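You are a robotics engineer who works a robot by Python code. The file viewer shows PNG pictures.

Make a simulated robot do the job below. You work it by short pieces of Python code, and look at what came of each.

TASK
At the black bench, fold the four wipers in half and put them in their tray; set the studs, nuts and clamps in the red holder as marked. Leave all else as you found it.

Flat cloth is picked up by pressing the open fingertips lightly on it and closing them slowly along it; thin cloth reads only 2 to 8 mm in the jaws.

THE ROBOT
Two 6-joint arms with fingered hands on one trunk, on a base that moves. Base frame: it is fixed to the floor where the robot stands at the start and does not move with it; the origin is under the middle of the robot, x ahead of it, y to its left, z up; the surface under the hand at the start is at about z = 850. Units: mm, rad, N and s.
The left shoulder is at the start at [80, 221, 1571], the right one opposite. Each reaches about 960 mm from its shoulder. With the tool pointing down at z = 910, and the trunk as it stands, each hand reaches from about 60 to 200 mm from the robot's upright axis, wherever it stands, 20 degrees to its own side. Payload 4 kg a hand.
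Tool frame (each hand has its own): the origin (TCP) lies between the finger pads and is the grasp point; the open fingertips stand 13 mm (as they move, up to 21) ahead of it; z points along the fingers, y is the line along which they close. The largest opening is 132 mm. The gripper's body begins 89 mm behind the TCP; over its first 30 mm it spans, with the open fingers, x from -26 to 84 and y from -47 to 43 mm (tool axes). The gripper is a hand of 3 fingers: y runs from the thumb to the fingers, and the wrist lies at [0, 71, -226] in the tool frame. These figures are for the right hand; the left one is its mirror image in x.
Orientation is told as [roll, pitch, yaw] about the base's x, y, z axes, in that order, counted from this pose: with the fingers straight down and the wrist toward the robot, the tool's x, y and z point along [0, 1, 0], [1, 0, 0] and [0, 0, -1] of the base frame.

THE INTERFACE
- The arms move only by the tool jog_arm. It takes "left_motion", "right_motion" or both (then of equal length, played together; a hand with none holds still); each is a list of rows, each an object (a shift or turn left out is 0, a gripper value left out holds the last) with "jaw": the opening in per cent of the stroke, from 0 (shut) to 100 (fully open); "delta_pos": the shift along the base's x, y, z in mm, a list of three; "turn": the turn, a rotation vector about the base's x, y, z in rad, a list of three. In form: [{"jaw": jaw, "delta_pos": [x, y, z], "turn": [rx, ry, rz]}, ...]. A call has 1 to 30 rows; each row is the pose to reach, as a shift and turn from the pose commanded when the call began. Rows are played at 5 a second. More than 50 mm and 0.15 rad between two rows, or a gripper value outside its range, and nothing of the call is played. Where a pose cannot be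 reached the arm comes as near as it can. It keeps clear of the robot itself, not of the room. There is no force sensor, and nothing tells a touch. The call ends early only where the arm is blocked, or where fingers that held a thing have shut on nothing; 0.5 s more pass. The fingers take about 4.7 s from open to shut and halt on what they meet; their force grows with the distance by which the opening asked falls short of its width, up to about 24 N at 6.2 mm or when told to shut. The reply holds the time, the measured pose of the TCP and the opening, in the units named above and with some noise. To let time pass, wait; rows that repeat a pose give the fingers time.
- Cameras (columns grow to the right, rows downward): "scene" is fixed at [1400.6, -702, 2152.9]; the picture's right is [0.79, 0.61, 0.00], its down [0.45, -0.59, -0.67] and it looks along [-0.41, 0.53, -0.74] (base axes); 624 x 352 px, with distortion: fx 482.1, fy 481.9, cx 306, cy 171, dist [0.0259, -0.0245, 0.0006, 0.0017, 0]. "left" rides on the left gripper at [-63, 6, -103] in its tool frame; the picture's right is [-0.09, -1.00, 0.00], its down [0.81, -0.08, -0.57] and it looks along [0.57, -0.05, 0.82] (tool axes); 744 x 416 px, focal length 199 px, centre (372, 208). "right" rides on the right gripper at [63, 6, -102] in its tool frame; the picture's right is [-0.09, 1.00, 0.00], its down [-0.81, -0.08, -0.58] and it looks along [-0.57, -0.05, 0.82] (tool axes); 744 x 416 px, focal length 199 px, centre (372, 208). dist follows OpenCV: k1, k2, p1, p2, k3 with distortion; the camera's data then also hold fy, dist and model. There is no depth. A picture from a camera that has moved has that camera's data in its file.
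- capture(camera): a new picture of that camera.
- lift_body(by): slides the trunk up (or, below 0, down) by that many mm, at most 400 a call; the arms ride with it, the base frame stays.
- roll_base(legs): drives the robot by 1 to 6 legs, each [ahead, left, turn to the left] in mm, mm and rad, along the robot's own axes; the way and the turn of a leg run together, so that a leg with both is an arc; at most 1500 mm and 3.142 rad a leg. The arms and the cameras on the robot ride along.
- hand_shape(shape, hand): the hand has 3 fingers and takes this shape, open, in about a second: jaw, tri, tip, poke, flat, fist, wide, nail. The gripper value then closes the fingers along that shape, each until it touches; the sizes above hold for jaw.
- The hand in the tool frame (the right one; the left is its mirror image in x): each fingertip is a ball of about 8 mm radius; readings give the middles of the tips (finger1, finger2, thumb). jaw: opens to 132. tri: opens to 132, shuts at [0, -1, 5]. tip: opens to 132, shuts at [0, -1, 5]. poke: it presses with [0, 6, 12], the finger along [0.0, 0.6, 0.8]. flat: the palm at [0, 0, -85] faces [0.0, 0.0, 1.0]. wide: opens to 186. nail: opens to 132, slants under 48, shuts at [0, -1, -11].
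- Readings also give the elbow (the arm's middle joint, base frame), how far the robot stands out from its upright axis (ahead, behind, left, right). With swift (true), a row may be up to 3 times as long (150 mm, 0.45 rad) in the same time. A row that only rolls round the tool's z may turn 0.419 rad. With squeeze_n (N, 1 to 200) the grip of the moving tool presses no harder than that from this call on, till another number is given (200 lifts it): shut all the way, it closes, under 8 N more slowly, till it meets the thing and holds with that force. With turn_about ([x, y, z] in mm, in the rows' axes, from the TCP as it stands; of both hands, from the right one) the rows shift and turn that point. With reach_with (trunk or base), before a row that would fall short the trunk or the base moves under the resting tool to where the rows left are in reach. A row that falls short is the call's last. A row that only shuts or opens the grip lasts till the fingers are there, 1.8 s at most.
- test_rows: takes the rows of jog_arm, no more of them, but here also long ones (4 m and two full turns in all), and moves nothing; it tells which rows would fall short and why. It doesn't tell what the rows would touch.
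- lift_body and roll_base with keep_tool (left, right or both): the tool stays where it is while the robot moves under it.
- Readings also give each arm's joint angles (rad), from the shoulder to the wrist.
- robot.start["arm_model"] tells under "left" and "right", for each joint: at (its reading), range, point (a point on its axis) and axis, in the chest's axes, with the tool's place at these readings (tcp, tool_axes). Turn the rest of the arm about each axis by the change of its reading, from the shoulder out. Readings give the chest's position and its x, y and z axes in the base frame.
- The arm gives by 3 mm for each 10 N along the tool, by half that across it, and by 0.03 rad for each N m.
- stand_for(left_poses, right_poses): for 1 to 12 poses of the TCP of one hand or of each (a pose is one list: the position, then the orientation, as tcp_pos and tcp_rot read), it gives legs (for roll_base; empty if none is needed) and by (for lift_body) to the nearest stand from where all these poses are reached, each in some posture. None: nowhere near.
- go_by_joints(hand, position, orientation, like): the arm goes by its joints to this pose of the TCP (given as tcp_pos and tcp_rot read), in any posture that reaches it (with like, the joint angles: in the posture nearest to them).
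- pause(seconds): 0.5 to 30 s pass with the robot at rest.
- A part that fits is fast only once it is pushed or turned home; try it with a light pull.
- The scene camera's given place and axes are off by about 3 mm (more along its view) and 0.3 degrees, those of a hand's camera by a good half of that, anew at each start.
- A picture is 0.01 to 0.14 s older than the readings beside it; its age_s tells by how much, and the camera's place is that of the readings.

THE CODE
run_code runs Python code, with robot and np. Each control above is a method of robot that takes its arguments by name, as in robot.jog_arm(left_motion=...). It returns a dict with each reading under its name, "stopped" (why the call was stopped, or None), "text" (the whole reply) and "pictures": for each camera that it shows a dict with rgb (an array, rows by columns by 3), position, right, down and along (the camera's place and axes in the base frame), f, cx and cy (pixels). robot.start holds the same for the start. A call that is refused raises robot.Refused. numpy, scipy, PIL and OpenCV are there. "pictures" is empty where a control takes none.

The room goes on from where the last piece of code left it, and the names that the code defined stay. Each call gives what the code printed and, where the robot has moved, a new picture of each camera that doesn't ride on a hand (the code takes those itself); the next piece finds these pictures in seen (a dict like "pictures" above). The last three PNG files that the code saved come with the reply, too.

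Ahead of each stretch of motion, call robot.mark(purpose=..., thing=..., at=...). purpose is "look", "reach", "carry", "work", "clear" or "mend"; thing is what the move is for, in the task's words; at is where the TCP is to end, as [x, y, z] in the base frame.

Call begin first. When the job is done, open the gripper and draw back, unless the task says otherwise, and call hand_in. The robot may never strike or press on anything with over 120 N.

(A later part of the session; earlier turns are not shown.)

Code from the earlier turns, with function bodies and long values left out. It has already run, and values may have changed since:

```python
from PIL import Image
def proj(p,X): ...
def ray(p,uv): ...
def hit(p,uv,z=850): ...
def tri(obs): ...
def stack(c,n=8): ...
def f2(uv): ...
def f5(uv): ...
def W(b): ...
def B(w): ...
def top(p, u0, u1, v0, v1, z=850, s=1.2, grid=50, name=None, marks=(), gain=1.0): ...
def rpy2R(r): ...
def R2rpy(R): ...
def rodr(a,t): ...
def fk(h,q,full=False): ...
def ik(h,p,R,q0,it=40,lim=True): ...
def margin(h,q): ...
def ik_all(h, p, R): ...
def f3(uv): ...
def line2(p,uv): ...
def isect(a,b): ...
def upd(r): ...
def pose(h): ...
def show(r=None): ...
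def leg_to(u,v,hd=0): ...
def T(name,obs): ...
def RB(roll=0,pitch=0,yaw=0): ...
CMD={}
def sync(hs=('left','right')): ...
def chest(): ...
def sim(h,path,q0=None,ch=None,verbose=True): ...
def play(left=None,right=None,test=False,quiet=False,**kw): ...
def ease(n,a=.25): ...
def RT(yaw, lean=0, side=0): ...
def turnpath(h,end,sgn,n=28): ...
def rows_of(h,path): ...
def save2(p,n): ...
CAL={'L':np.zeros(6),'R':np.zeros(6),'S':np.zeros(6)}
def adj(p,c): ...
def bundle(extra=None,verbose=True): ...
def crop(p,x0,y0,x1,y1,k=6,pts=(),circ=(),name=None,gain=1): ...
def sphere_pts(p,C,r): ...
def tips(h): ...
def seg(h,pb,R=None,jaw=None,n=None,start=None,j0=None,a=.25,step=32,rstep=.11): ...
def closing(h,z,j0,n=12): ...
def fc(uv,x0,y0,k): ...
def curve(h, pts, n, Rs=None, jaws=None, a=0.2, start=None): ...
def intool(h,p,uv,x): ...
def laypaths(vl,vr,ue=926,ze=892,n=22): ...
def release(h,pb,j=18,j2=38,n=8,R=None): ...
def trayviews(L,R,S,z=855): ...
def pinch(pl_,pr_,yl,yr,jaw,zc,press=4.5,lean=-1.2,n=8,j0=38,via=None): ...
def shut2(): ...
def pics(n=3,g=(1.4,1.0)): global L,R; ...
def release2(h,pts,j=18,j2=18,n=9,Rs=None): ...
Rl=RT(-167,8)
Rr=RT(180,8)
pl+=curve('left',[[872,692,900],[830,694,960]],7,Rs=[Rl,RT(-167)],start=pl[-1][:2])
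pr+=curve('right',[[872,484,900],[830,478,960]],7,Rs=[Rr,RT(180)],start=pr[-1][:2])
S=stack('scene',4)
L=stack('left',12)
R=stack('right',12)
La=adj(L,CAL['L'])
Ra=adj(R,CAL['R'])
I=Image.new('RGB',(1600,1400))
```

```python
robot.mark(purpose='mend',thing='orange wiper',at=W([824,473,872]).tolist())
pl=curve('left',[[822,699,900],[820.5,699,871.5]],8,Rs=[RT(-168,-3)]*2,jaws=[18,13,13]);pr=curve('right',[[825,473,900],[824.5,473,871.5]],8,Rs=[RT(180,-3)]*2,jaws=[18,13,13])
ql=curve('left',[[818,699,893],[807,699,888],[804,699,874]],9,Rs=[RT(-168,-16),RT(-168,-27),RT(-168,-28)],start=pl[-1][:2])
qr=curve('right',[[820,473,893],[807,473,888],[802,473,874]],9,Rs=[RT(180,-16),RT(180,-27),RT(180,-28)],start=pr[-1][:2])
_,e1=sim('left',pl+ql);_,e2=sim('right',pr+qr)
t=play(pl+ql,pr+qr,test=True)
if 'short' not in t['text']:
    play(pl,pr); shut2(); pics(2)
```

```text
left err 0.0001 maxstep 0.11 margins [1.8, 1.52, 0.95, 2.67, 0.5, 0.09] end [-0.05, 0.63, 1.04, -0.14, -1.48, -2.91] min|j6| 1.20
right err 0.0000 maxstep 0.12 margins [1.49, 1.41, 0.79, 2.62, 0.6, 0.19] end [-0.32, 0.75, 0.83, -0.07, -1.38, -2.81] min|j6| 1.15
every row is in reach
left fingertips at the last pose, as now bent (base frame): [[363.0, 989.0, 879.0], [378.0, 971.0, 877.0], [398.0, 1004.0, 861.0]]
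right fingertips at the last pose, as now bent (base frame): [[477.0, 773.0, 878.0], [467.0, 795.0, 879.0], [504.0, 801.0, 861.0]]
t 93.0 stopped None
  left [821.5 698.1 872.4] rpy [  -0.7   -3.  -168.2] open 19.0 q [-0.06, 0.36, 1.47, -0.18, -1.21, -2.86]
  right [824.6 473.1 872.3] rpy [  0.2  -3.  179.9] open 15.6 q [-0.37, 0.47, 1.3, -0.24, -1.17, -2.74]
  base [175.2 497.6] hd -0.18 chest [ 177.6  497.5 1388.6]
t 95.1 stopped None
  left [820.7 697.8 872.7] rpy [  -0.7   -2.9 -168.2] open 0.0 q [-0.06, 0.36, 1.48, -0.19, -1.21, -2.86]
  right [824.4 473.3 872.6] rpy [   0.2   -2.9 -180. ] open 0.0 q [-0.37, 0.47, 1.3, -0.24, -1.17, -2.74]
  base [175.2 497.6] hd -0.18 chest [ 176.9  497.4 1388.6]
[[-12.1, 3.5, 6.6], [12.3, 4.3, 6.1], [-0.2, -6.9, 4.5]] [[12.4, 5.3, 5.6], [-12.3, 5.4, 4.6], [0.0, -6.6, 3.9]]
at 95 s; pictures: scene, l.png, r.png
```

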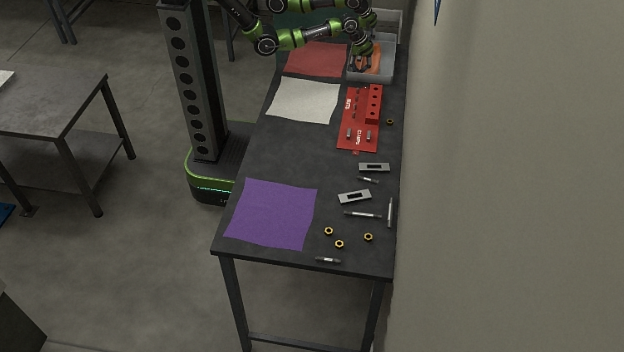

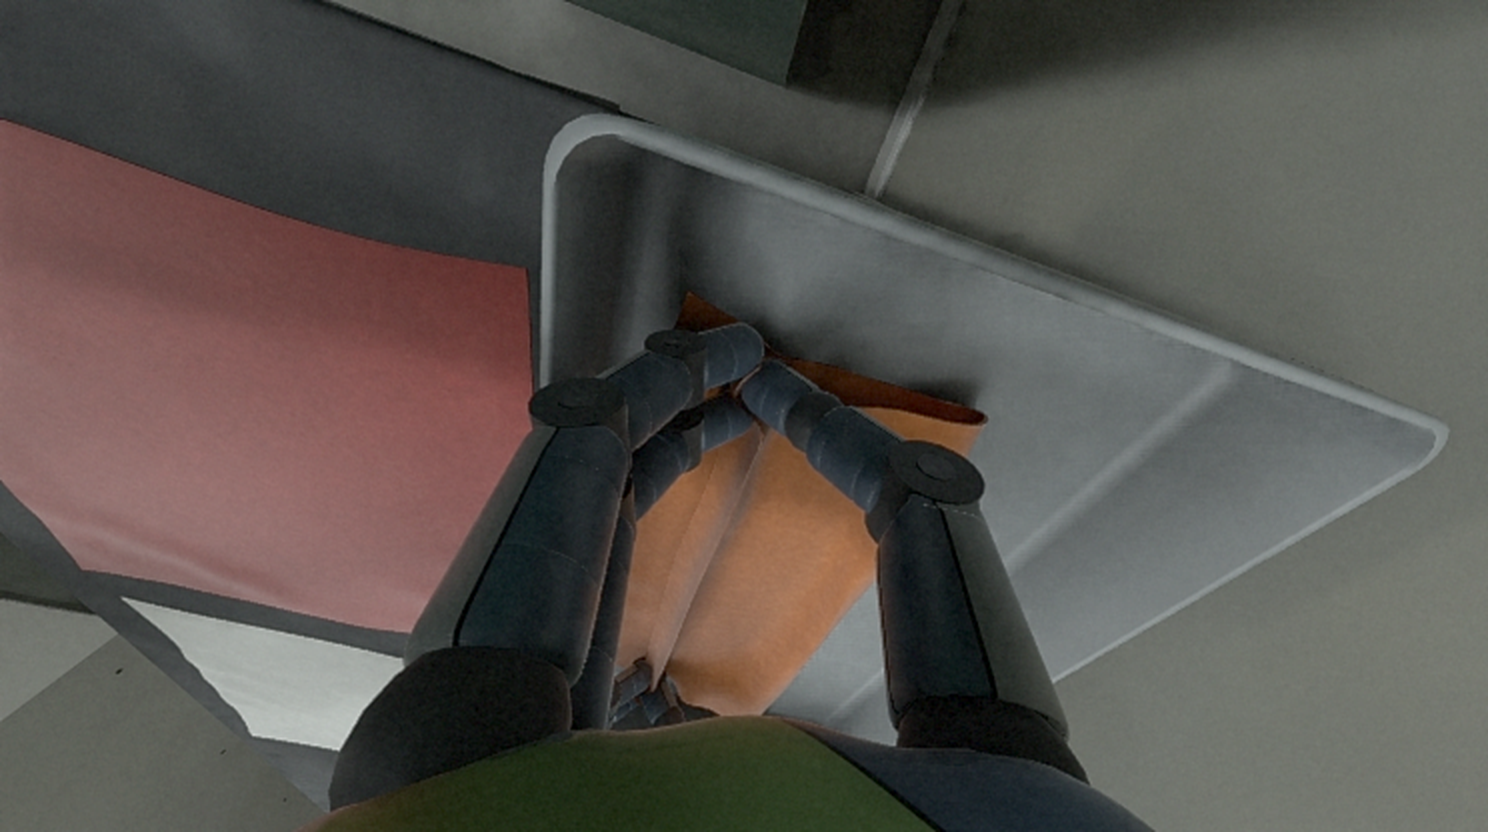

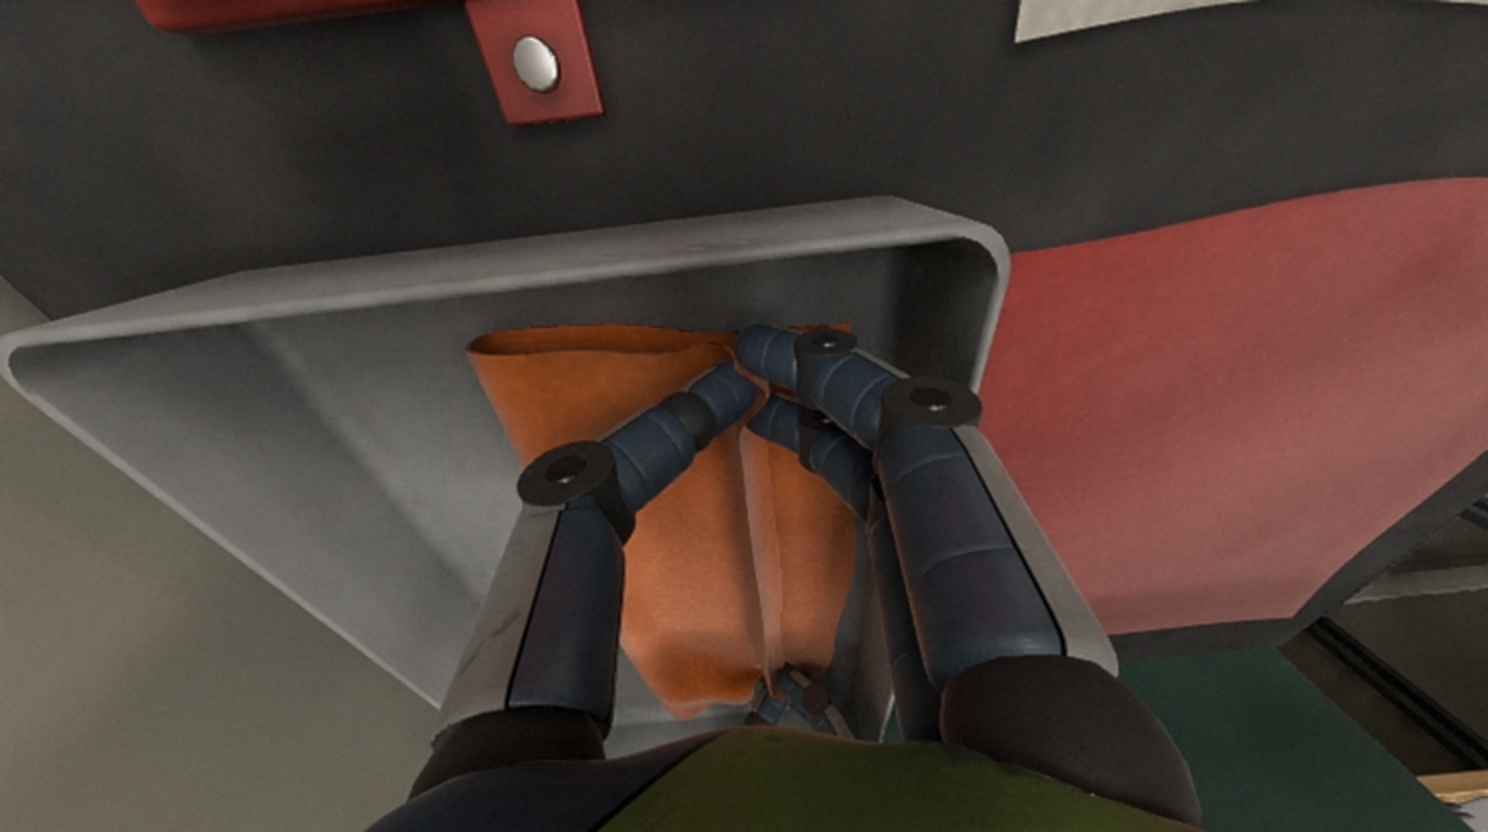

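```python
robot.mark(purpose='mend',thing='orange wiper',at=W([802,473,877]).tolist())
ql=curve('left',[[818,699,893],[807,699,889],[804,699,877]],9,Rs=[RT(-168,-16),RT(-168,-27),RT(-168,-28)])
qr=curve('right',[[820,473,893],[806,473,889],[801,473,877]],9,Rs=[RT(180,-16),RT(180,-27),RT(180,-28)])
play(ql,qr)
robot.mark(purpose='clear',thing='orange wiper',at=W([760,474,950]).tolist())
def rel3(h,y,v):
    p,R_=CMD[h]; p1=p+W([3,0,1]); u=B(p1)[0]
    return [(p1,R_,11),(p1,R_,11)]+curve(h,[[u+3,v,905],[u+1,v,935],[770,v,955]],9,Rs=[RT(y,-25),RT(y,-12),RT(y,-1)],jaws=[11,11,14,17],start=(p1,R_))
play(rel3('left',-168,699),rel3('right',180,473))
pics(4); S=stack('scene',4); trayviews(L,R,S,z=855)
```

```text
t 97.2 stopped None
  left [804.6 698.2 877.1] rpy [  -6.4  -27.2 -166.6] open 0.0 q [-0.06, 0.62, 1.09, -0.15, -1.51, -2.92]
  right [801.2 473.4 877.5] rpy [   0.2  -28.2 -180. ] open 0.0 q [-0.33, 0.73, 0.89, -0.07, -1.42, -2.82]
  base [175.2 497.6] hd -0.18 chest [ 178.5  497.6 1388.6]
t 100.0 stopped None
  left [770.4 698.3 955. ] rpy [  -0.    -1.  -168.2] open 21.8 q [-0.07, 0.27, 1.85, -0.18, -1.46, -2.9]
  right [770.7 472.9 955.2] rpy [   0.1   -1.  -180. ] open 21.4 q [-0.42, 0.37, 1.7, -0.26, -1.44, -2.78]
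  base [175.2 497.6] hd -0.18 chest [ 177.3  497.7 1388.6]
at 100 s; pictures: scene, l.png, r.png, t.png
```

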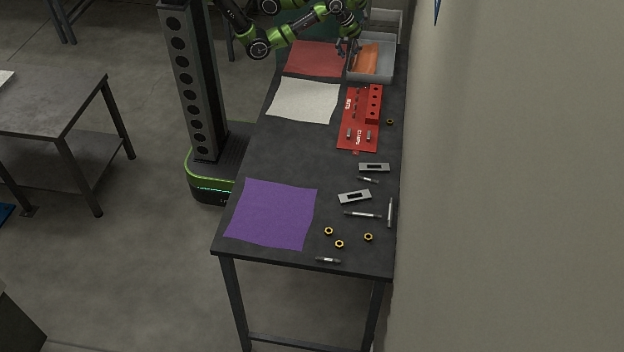

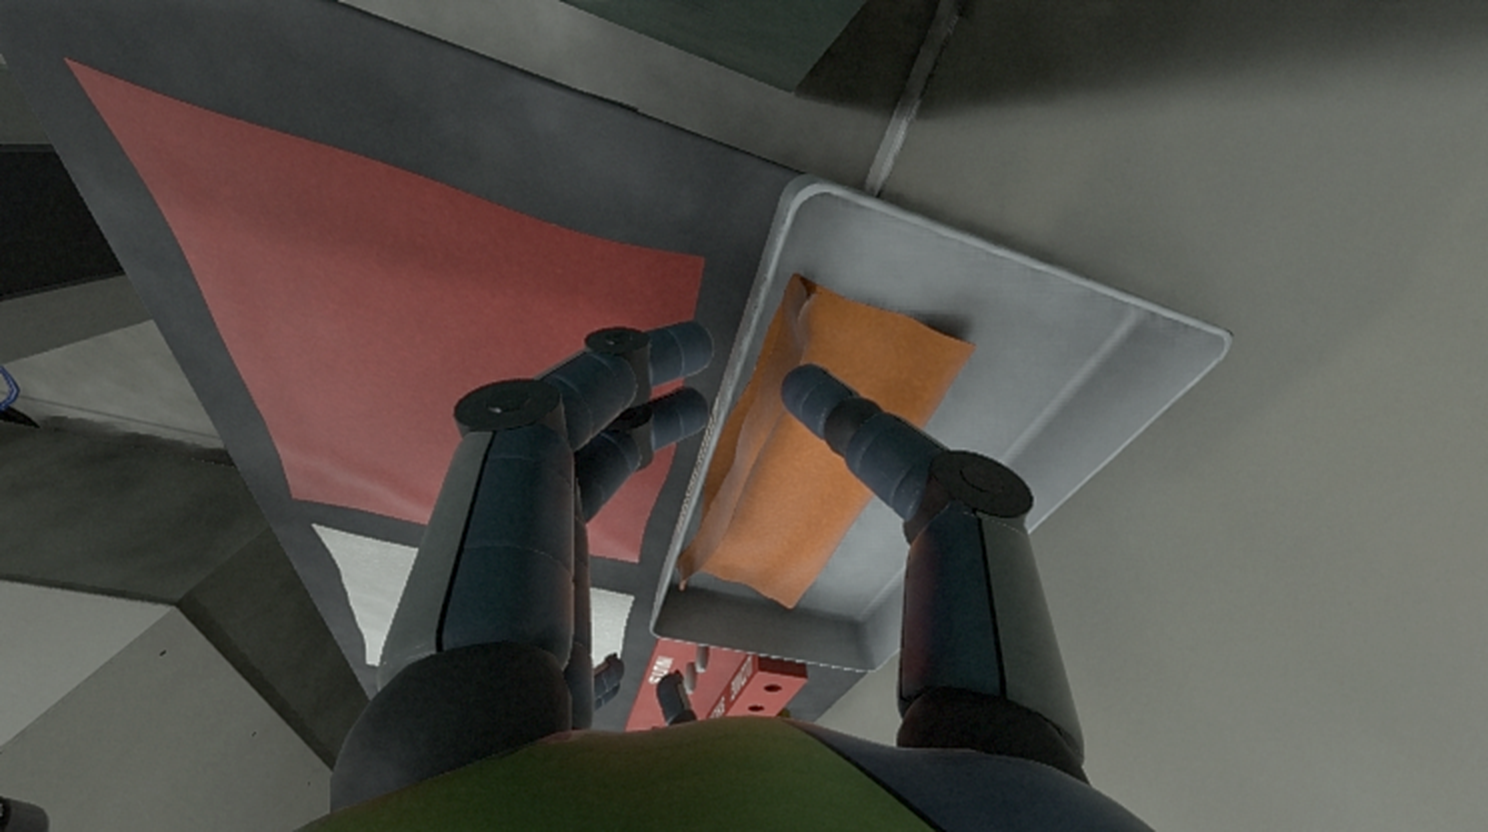

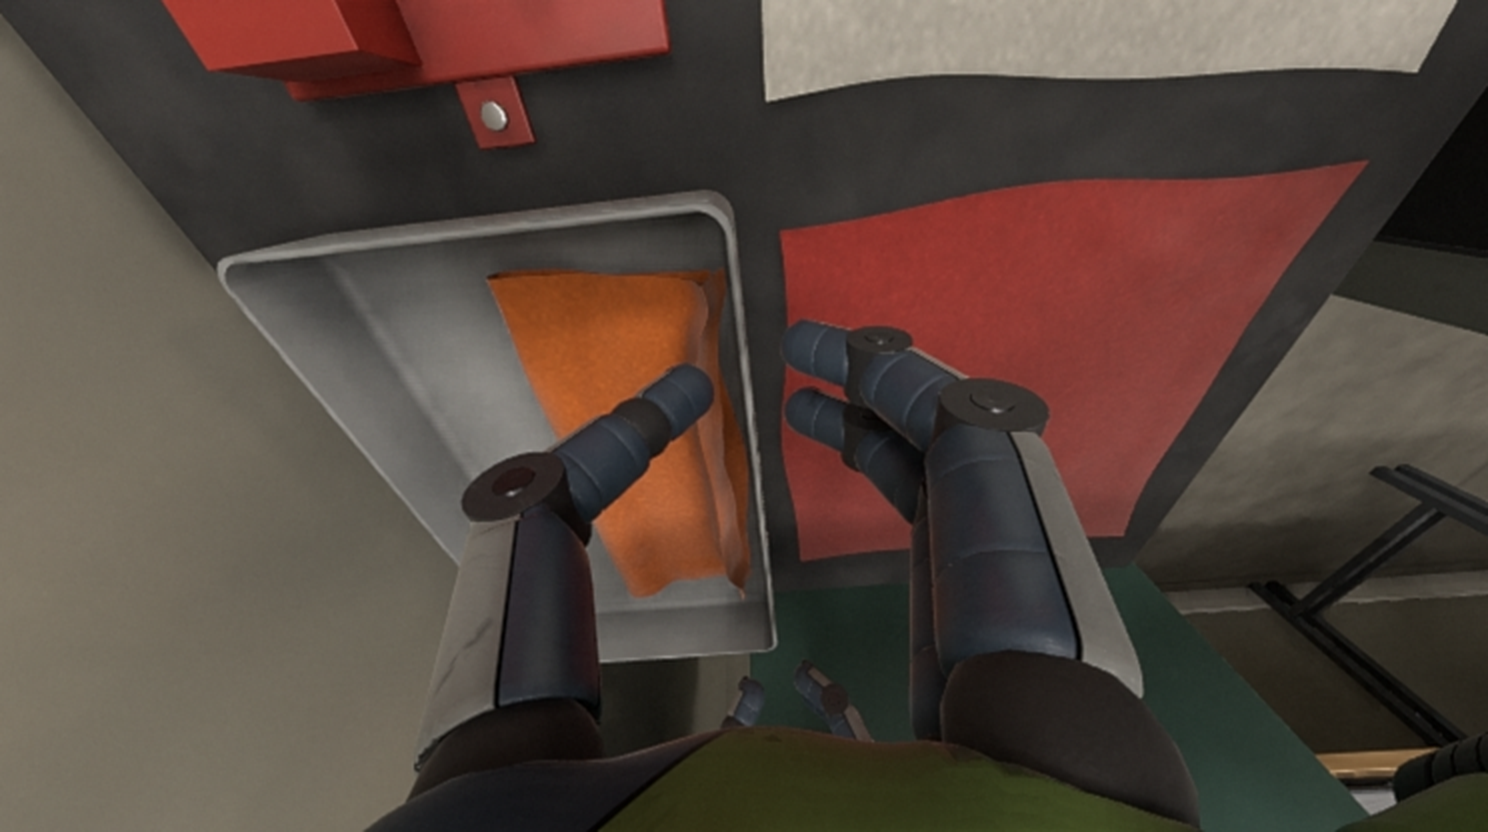

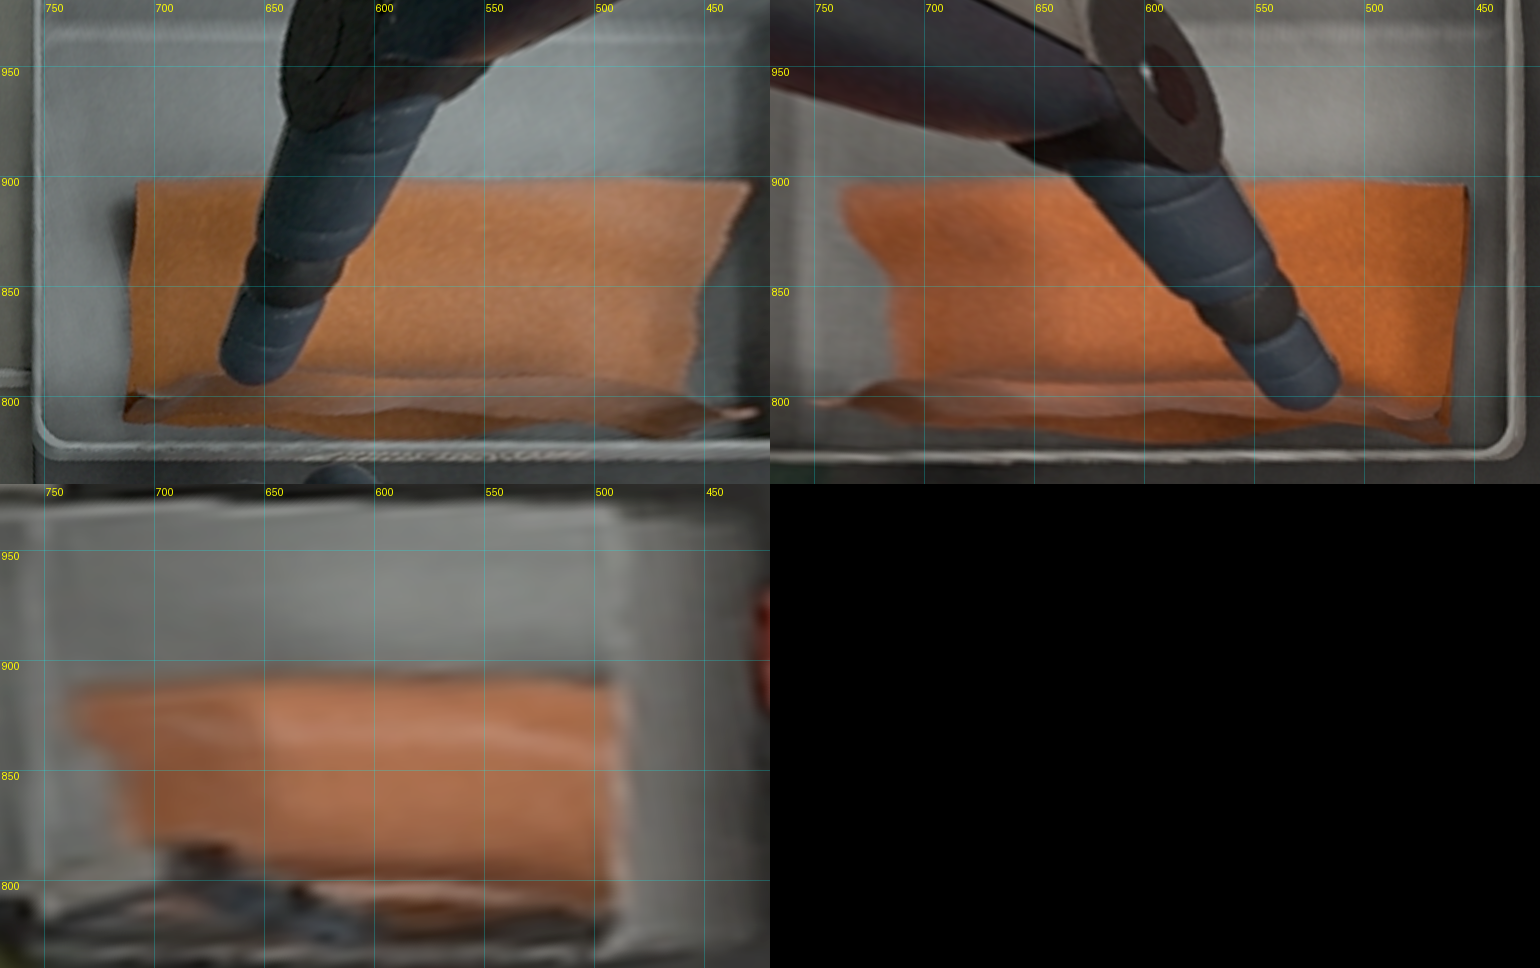

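```python
La=adj(L,CAL['L']);Ra=adj(R,CAL['R'])
for n,p,uv in [('NL',La,(64,58)),('FL',La,(704,258)),('NR',La,(292,498)),('FR',La,(638,562)),('FR',Ra,(780,231)),('NR',Ra,(1369,159)),('FL',Ra,(800,561)),('NL',Ra,(1124,535))]:
    print(n,B(hit(p,f2(uv),851)))
def two(La,Ra,u0,u1,v0,v1,z=851,s=2.4,marks=(),name='t.png'):
    a=top(La,u0,u1,v0,v1,z=z,s=s,gain=1.4,marks=marks);b=top(Ra,u0,u1,v0,v1,z=z,s=s,gain=1.1,marks=marks)
    I=Image.new('RGB',(a.width*2,a.height));I.paste(a,(0,0));I.paste(b,(a.width,0));I.save(name)
two(La,Ra,460,780,420,740,marks=[(615,693),(617,458)])
```

```text
NL [482.9 703.9 851. ]
FL [744.3 706.5 851. ]
NR [487.1 443.6 851. ]
FR [749.9 448.2 851. ]
FR [749.6 447.5 851. ]
NR [487.6 443.5 851. ]
FL [744.  706.9 851. ]
NL [480.5 702.4 851. ]
at 100 s; pictures: t.png
```

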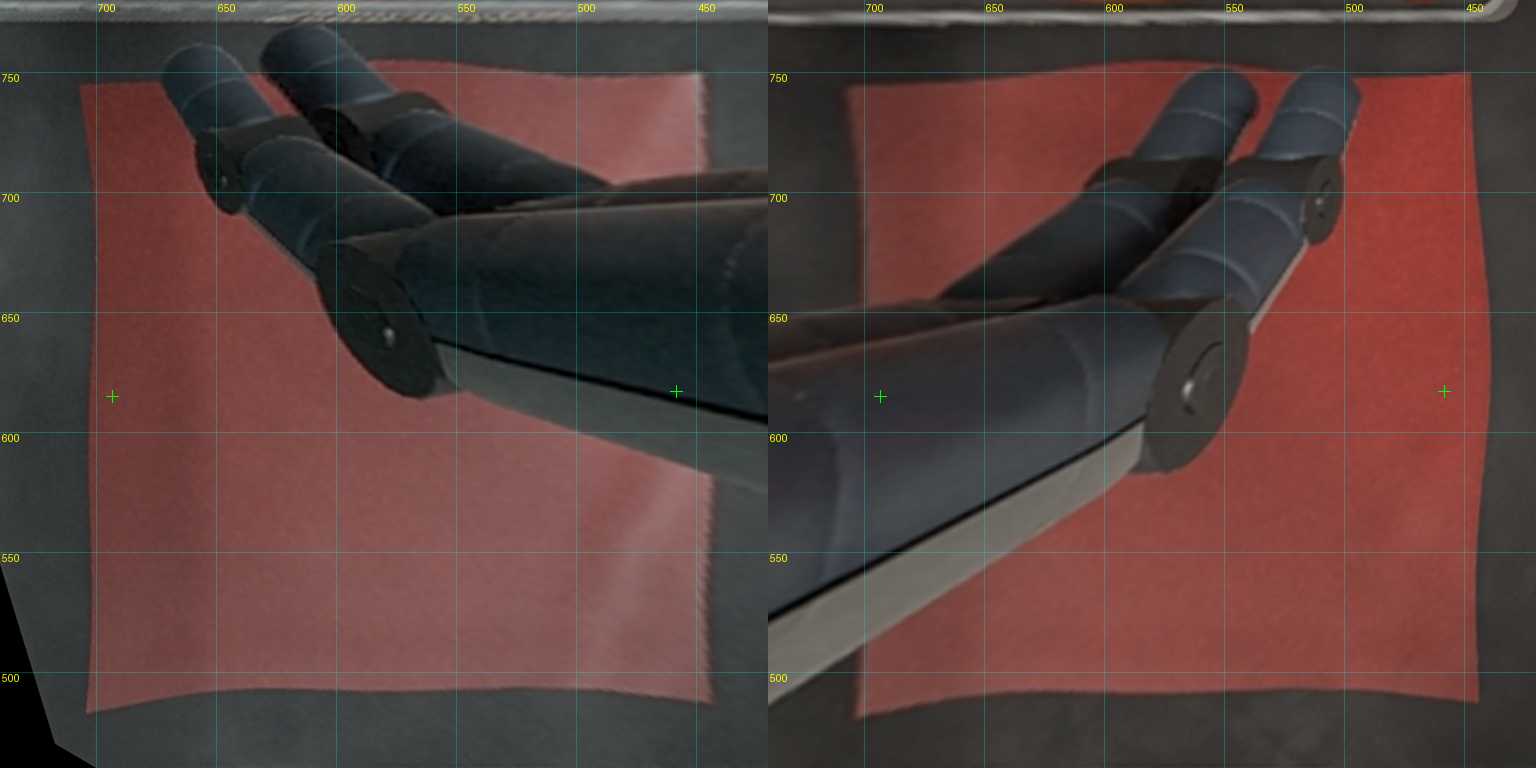

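```python
robot.mark(purpose='reach',thing='pink wiper',at=W([619,456,861]).tolist())
pinch([614.5,686],[618.5,456],-170,180,16,865,press=5,n=10,j0=17,via={'left':[680,690,930],'right':[682,462,930]})
robot.mark(purpose='work',thing='pink wiper',at=W([619,456,1010]).tolist())
shut2(); pics(2)
La=adj(L,CAL['L']);Ra=adj(R,CAL['R']); two(La,Ra,460,780,420,740)
```

```text
left err 0.0000 maxstep 0.07 margins [1.73, 0.95, 0.39, 2.65, 0.54, 0.1] end [-0.14, -0.2, 2.09, -0.21, -1.25, -2.82] min|j6| 1.25
right err 0.0000 maxstep 0.07 margins [1.32, 1.09, 0.53, 2.52, 0.54, 0.23] end [-0.54, -0.06, 1.96, -0.34, -1.31, -2.61] min|j6| 1.31
t 102.8 stopped None
  left [615.2 685.  865.2] rpy [   0.    -0.9 -170.1] open 22.8 q [-0.14, -0.2, 2.11, -0.21, -1.26, -2.82]
  right [618.9 456.  864.4] rpy [  0.1  -0.7 179.9] open 22.1 q [-0.55, -0.06, 1.98, -0.35, -1.32, -2.61]
  base [175.2 497.6] hd -0.18 chest [ 173.5  496.9 1389.1]
[[-13.0, 18.9, 4.9], [12.6, 19.1, 5.8], [0.3, -19.9, 4.0]] [[12.0, 18.7, 5.7], [-12.2, 19.2, 5.6], [-0.3, -18.8, 3.2]]
STOPPED stopped in row 1 (right hand): the held thing left the tool; the commanded pose is now the measured one
t 105.2 stopped stopped in row 1 (right hand): the held thing left the tool; the commanded pose is now the measured one
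  left [614.3 684.5 862.6] rpy [   0.    -1.3 -170.1] open 5.8 q [-0.14, -0.2, 2.11, -0.21, -1.26, -2.82]
  right [619.4 456.2 865.3] rpy [  0.1  -1.1 179.9] open 0.0 q [-0.55, -0.06, 1.98, -0.34, -1.33, -2.62]
  base [175.2 497.6] hd -0.18 chest [ 174.6  497.1 1388.6]
[[-11.3, 3.2, 1.9], [12.1, -2.2, 2.2], [0.3, -7.0, -1.1]] [[12.0, 3.2, 5.3], [-12.1, 0.6, 6.4], [-0.6, -6.6, 5.0]]
at 105 s; pictures: scene, l.png, r.png, t.png
```

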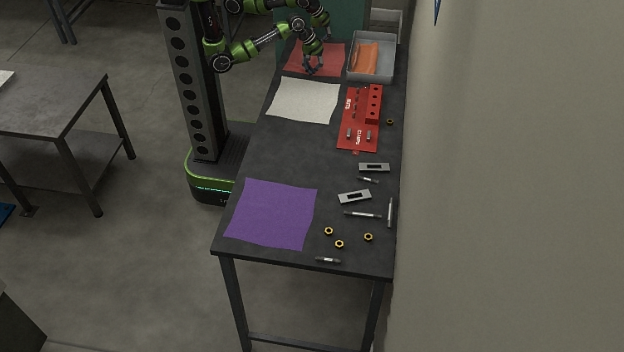

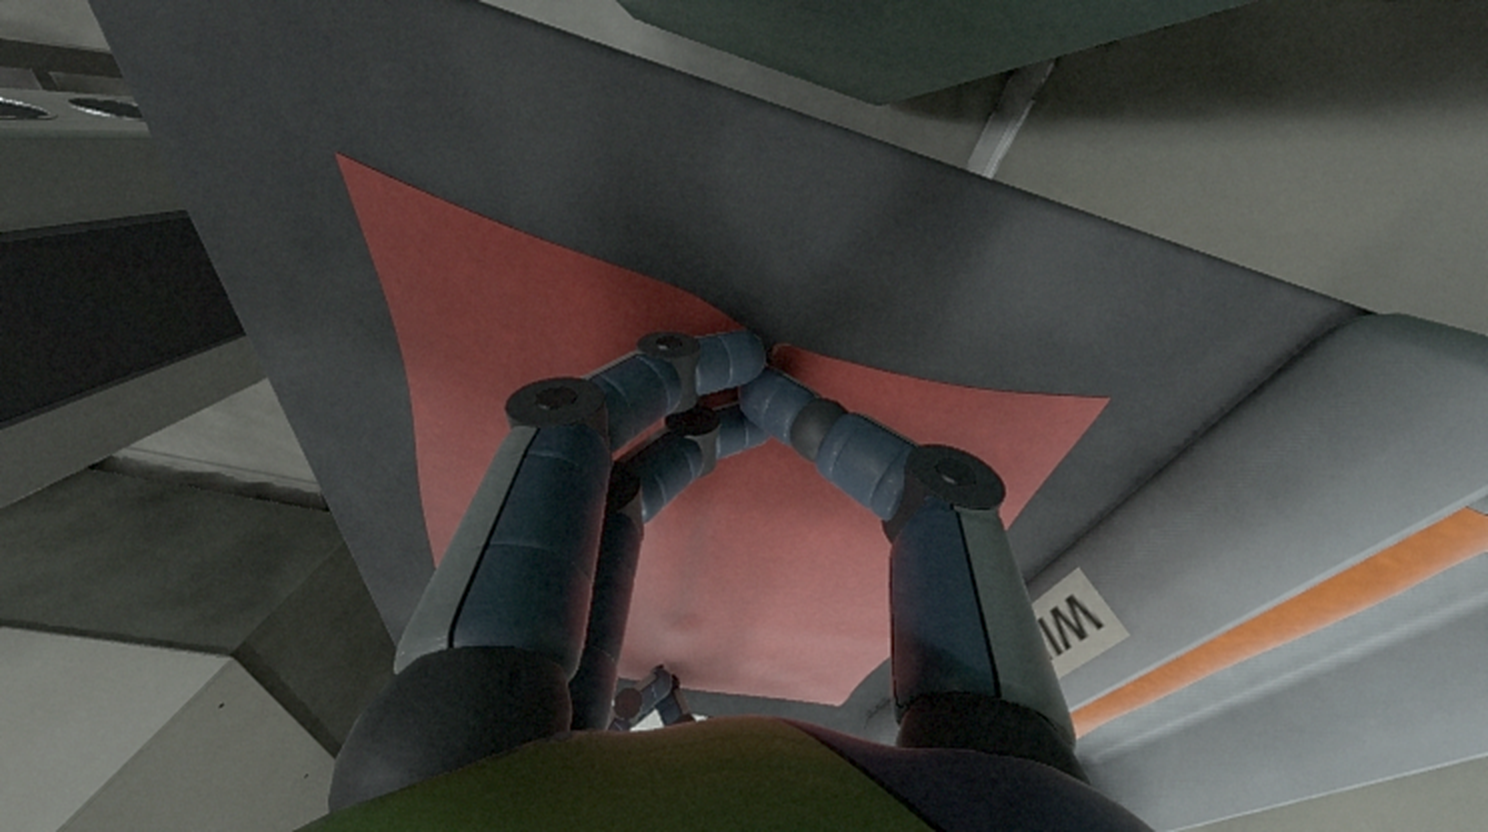

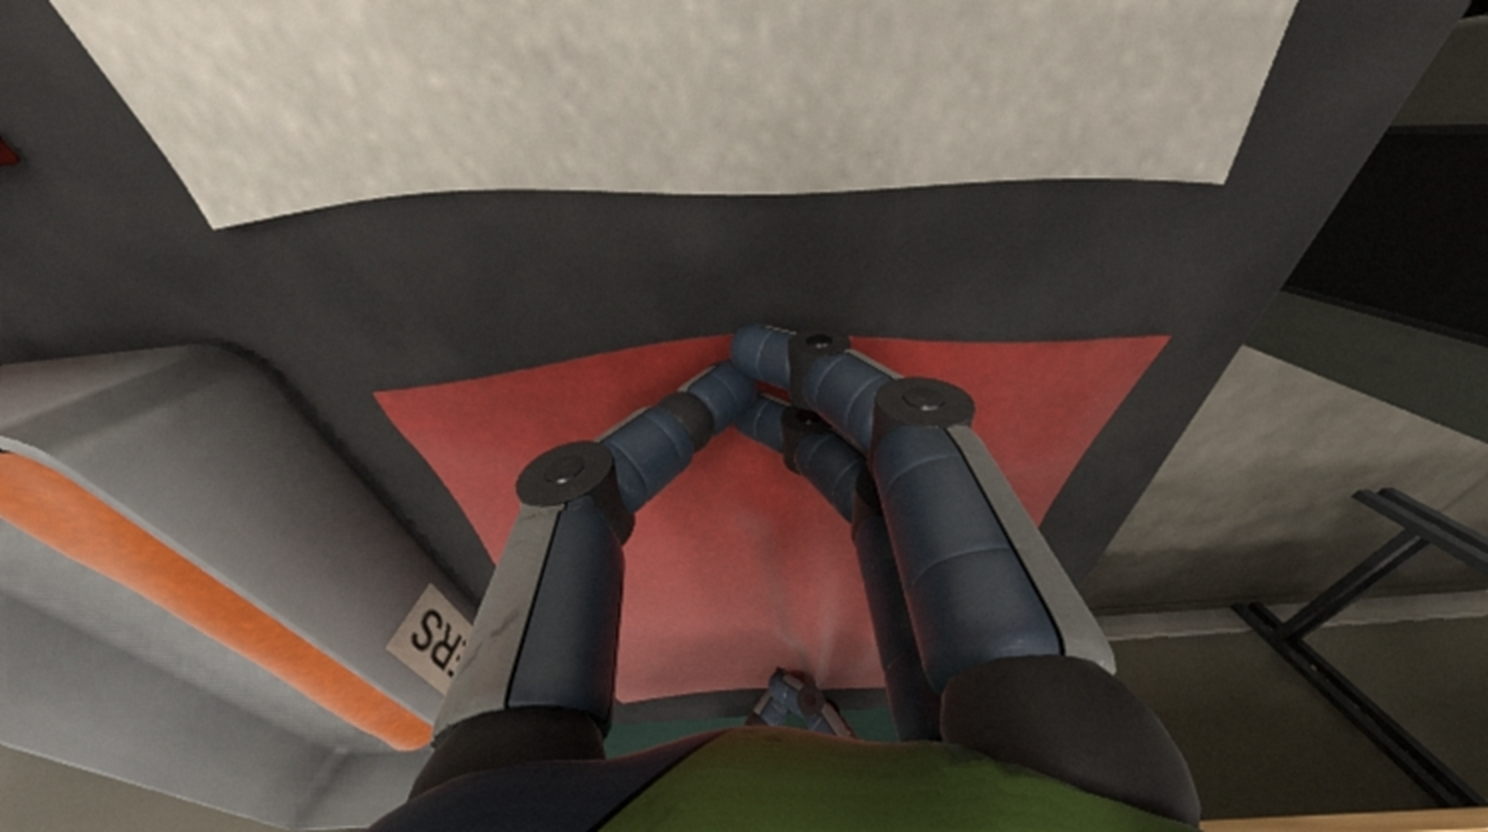

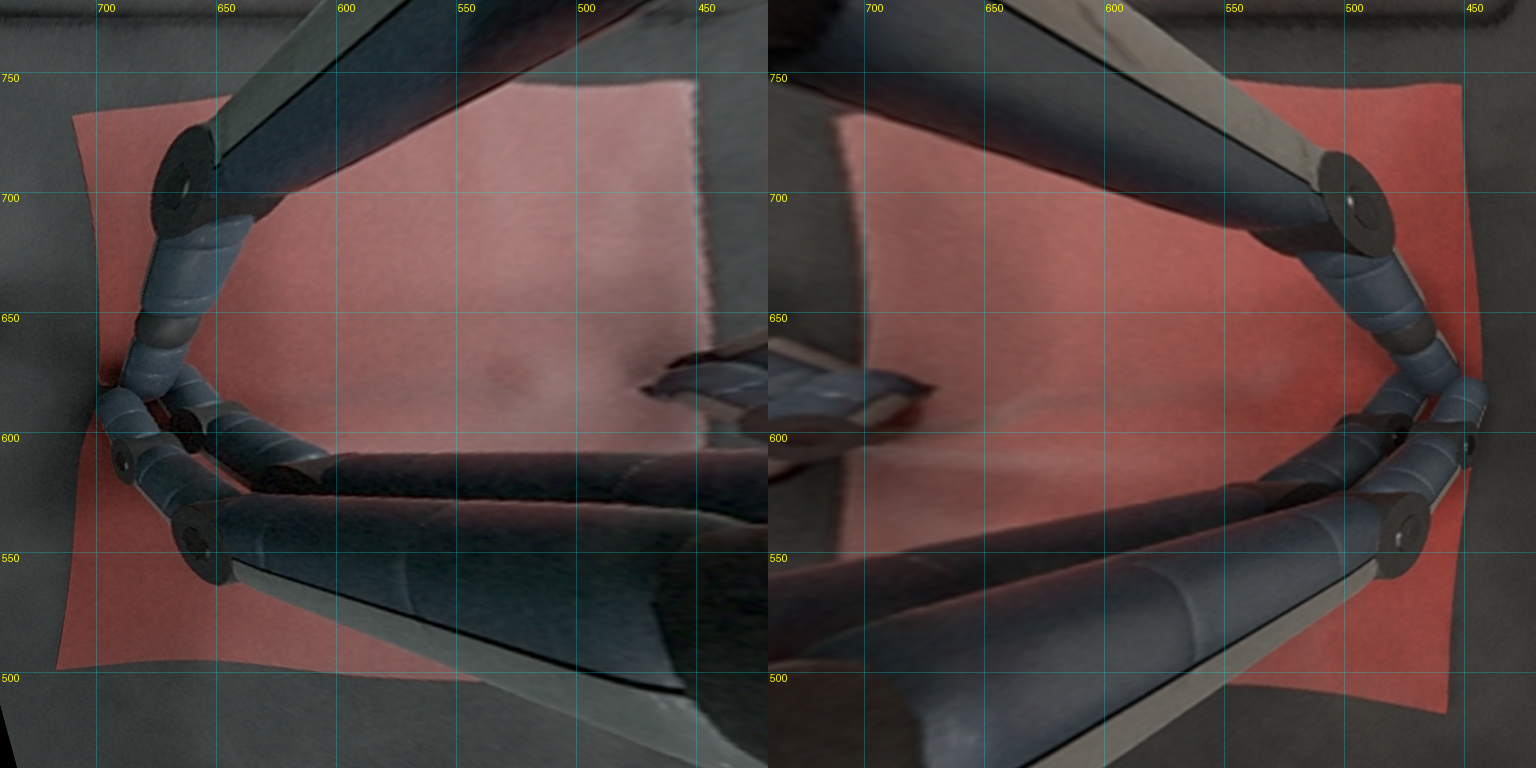

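```python
robot.mark(purpose='mend',thing='pink wiper',at=W([614,460,860]).tolist())
Rr=RT(180,-0.6)
r=play(right=[(W([617,458,872]),Rr,None),(W([614,460,873]),Rr,27),(W([614,460,873]),Rr,27)])
e=pose('right')[0]-CMD['right'][0]; print(B(e)); CMD['right']=(pose('right')[0],CMD['right'][1])
r=play(right=[(W([614,460,z]),Rr,27) for z in (867,862,859)]); print(r['right_fingertips'])
r=play(right=[CMD['right']+(0,)]); print(r['right_fingertips'])
pics(2);La=adj(L,CAL['L']);Ra=adj(R,CAL['R']); two(La,Ra,460,780,420,740)
```

```text
t 107.1 stopped None
  left [614.  684.4 863. ] rpy [   0.    -1.3 -170.1] open 3.7 q [-0.14, -0.2, 2.11, -0.21, -1.26, -2.82]
  right [613.7 461.1 870.5] rpy [   0.    -0.7 -180. ] open 35.4 q [-0.57, -0.07, 2.0, -0.36, -1.34, -2.6]
  base [175.2 497.6] hd -0.18 chest [ 174.4  497.  1388.6]
[-0.3  1.1 -2.5]
t 107.9 stopped None
  left [613.6 684.4 863.1] rpy [   0.    -1.3 -170.1] open 3.7 q [-0.14, -0.2, 2.11, -0.21, -1.26, -2.82]
  right [614.1 460.  864. ] rpy [  -0.1   -0.5 -180. ] open 36.4 q [-0.56, -0.07, 1.98, -0.36, -1.32, -2.6]
  base [175.2 497.6] hd -0.18 chest [ 173.3  497.  1388.9]
[[12.5, 25.9, 4.9], [-12.2, 26.2, 5.2], [-0.2, -27.3, 3.6]]
t 109.7 stopped None
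  left [613.7 684.4 863.1] rpy [   0.1   -1.3 -170.1] open 3.7 q [-0.14, -0.2, 2.11, -0.21, -1.26, -2.82]
  right [613.6 459.9 860.1] rpy [   0.    -0.7 -180. ] open 11.6 q [-0.56, -0.08, 1.98, -0.36, -1.31, -2.59]
  base [175.2 497.6] hd -0.18 chest [ 173.8  497.1 1388.6]
[[11.8, 6.7, 1.3], [-12.4, 4.5, 0.5], [0.2, -0.7, -2.8]]
at 110 s; pictures: scene, l.png, r.png, t.png
```

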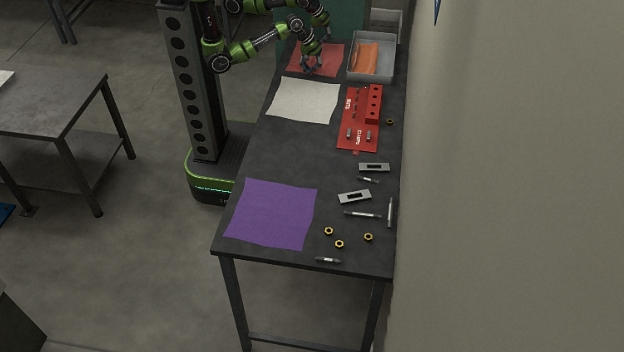

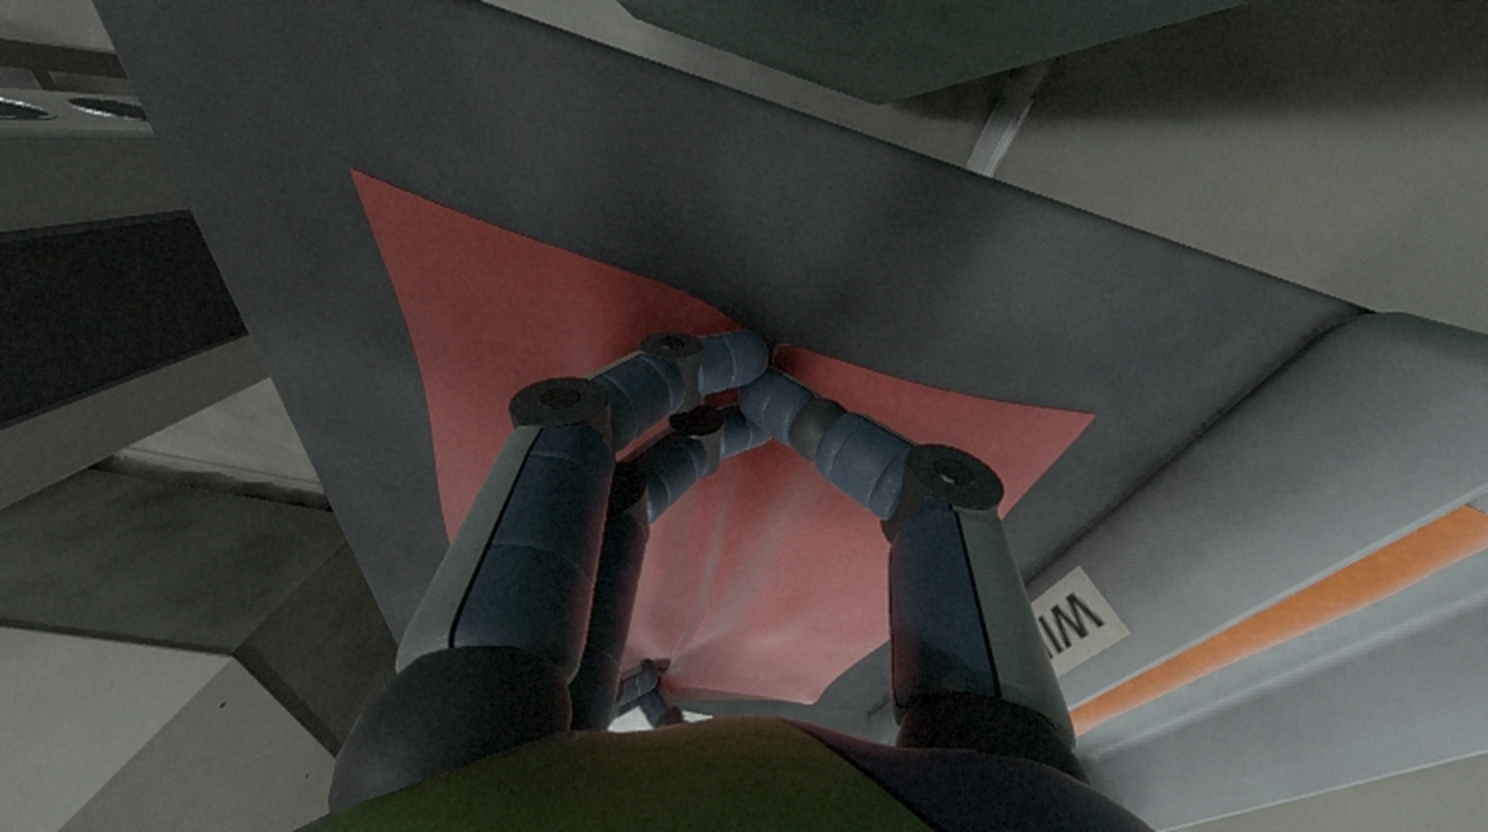

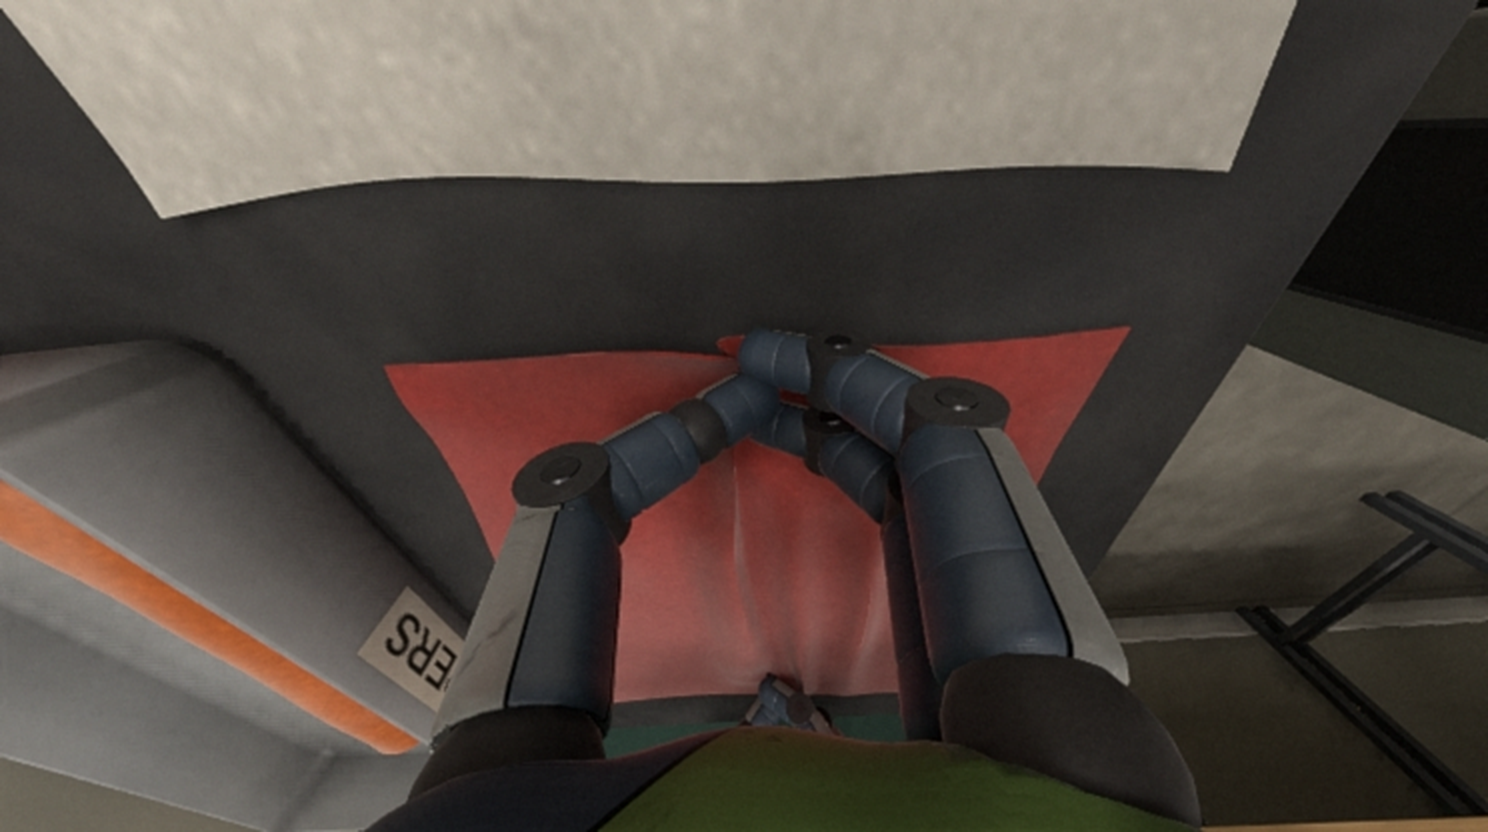

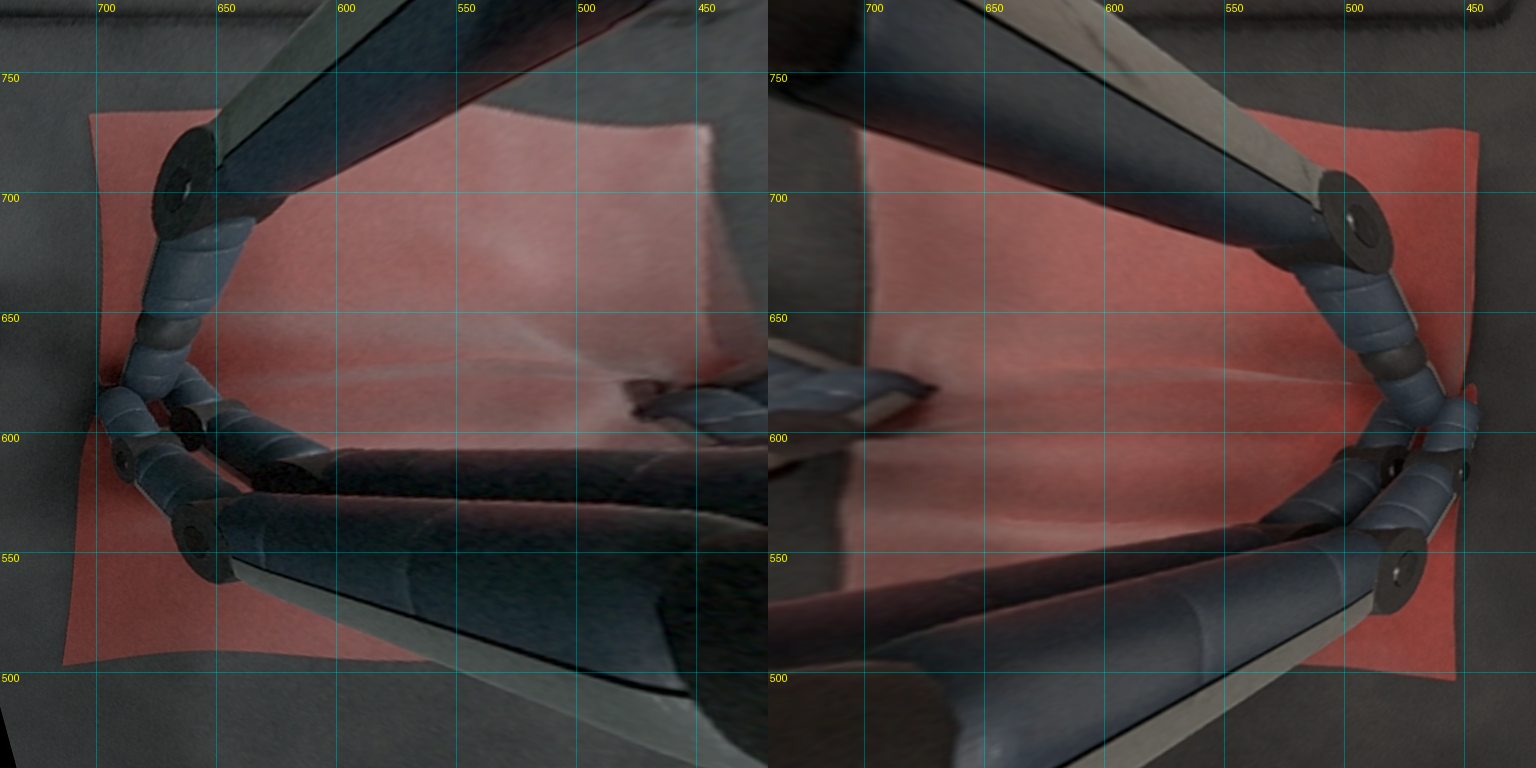

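```python
robot.mark(purpose='work',thing='pink wiper',at=W([640,465,1010]).tolist())
CMD['left']=(CMD['left'][0]+[0,0,-2],CMD['left'][1])
pl=curve('left',[[614,684,950],[630,688,1010]],12,Rs=[RT(-170),RT(-168)]);pr=curve('right',[[616,460,950],[635,464,1010]],12,Rs=[RT(180)]*2)
sim('left',pl);sim('right',pr)
r=play(pl,pr); pics(1)
S=stack('scene',2); crop(S,270,0,400,110,k=8,name='s.png')
```

```text
left err 0.0000 maxstep 0.05 margins [1.72, 0.96, 0.22, 2.64, 0.3, 0.1] end [-0.13, 0.03, 2.34, -0.22, -1.7, -2.9] min|j6| 1.27
right err 0.0000 maxstep 0.04 margins [1.31, 1.09, 0.38, 2.51, 0.3, 0.24] end [-0.54, 0.16, 2.18, -0.34, -1.71, -2.76] min|j6| 1.32
t 113.6 stopped None
  left [ 630.4  688.5 1011. ] rpy [   0.2   -0.2 -167.9] open 2.7 q [-0.14, 0.02, 2.36, -0.22, -1.72, -2.9]
  right [ 635.9  464.  1009.7] rpy [  -0.1   -0.1 -180. ] open 1.4 q [-0.55, 0.15, 2.2, -0.34, -1.72, -2.76]
  base [175.2 497.6] hd -0.18 chest [ 175.8  497.5 1388.6]
at 114 s; pictures: scene, l.png, r.png, s.png
```

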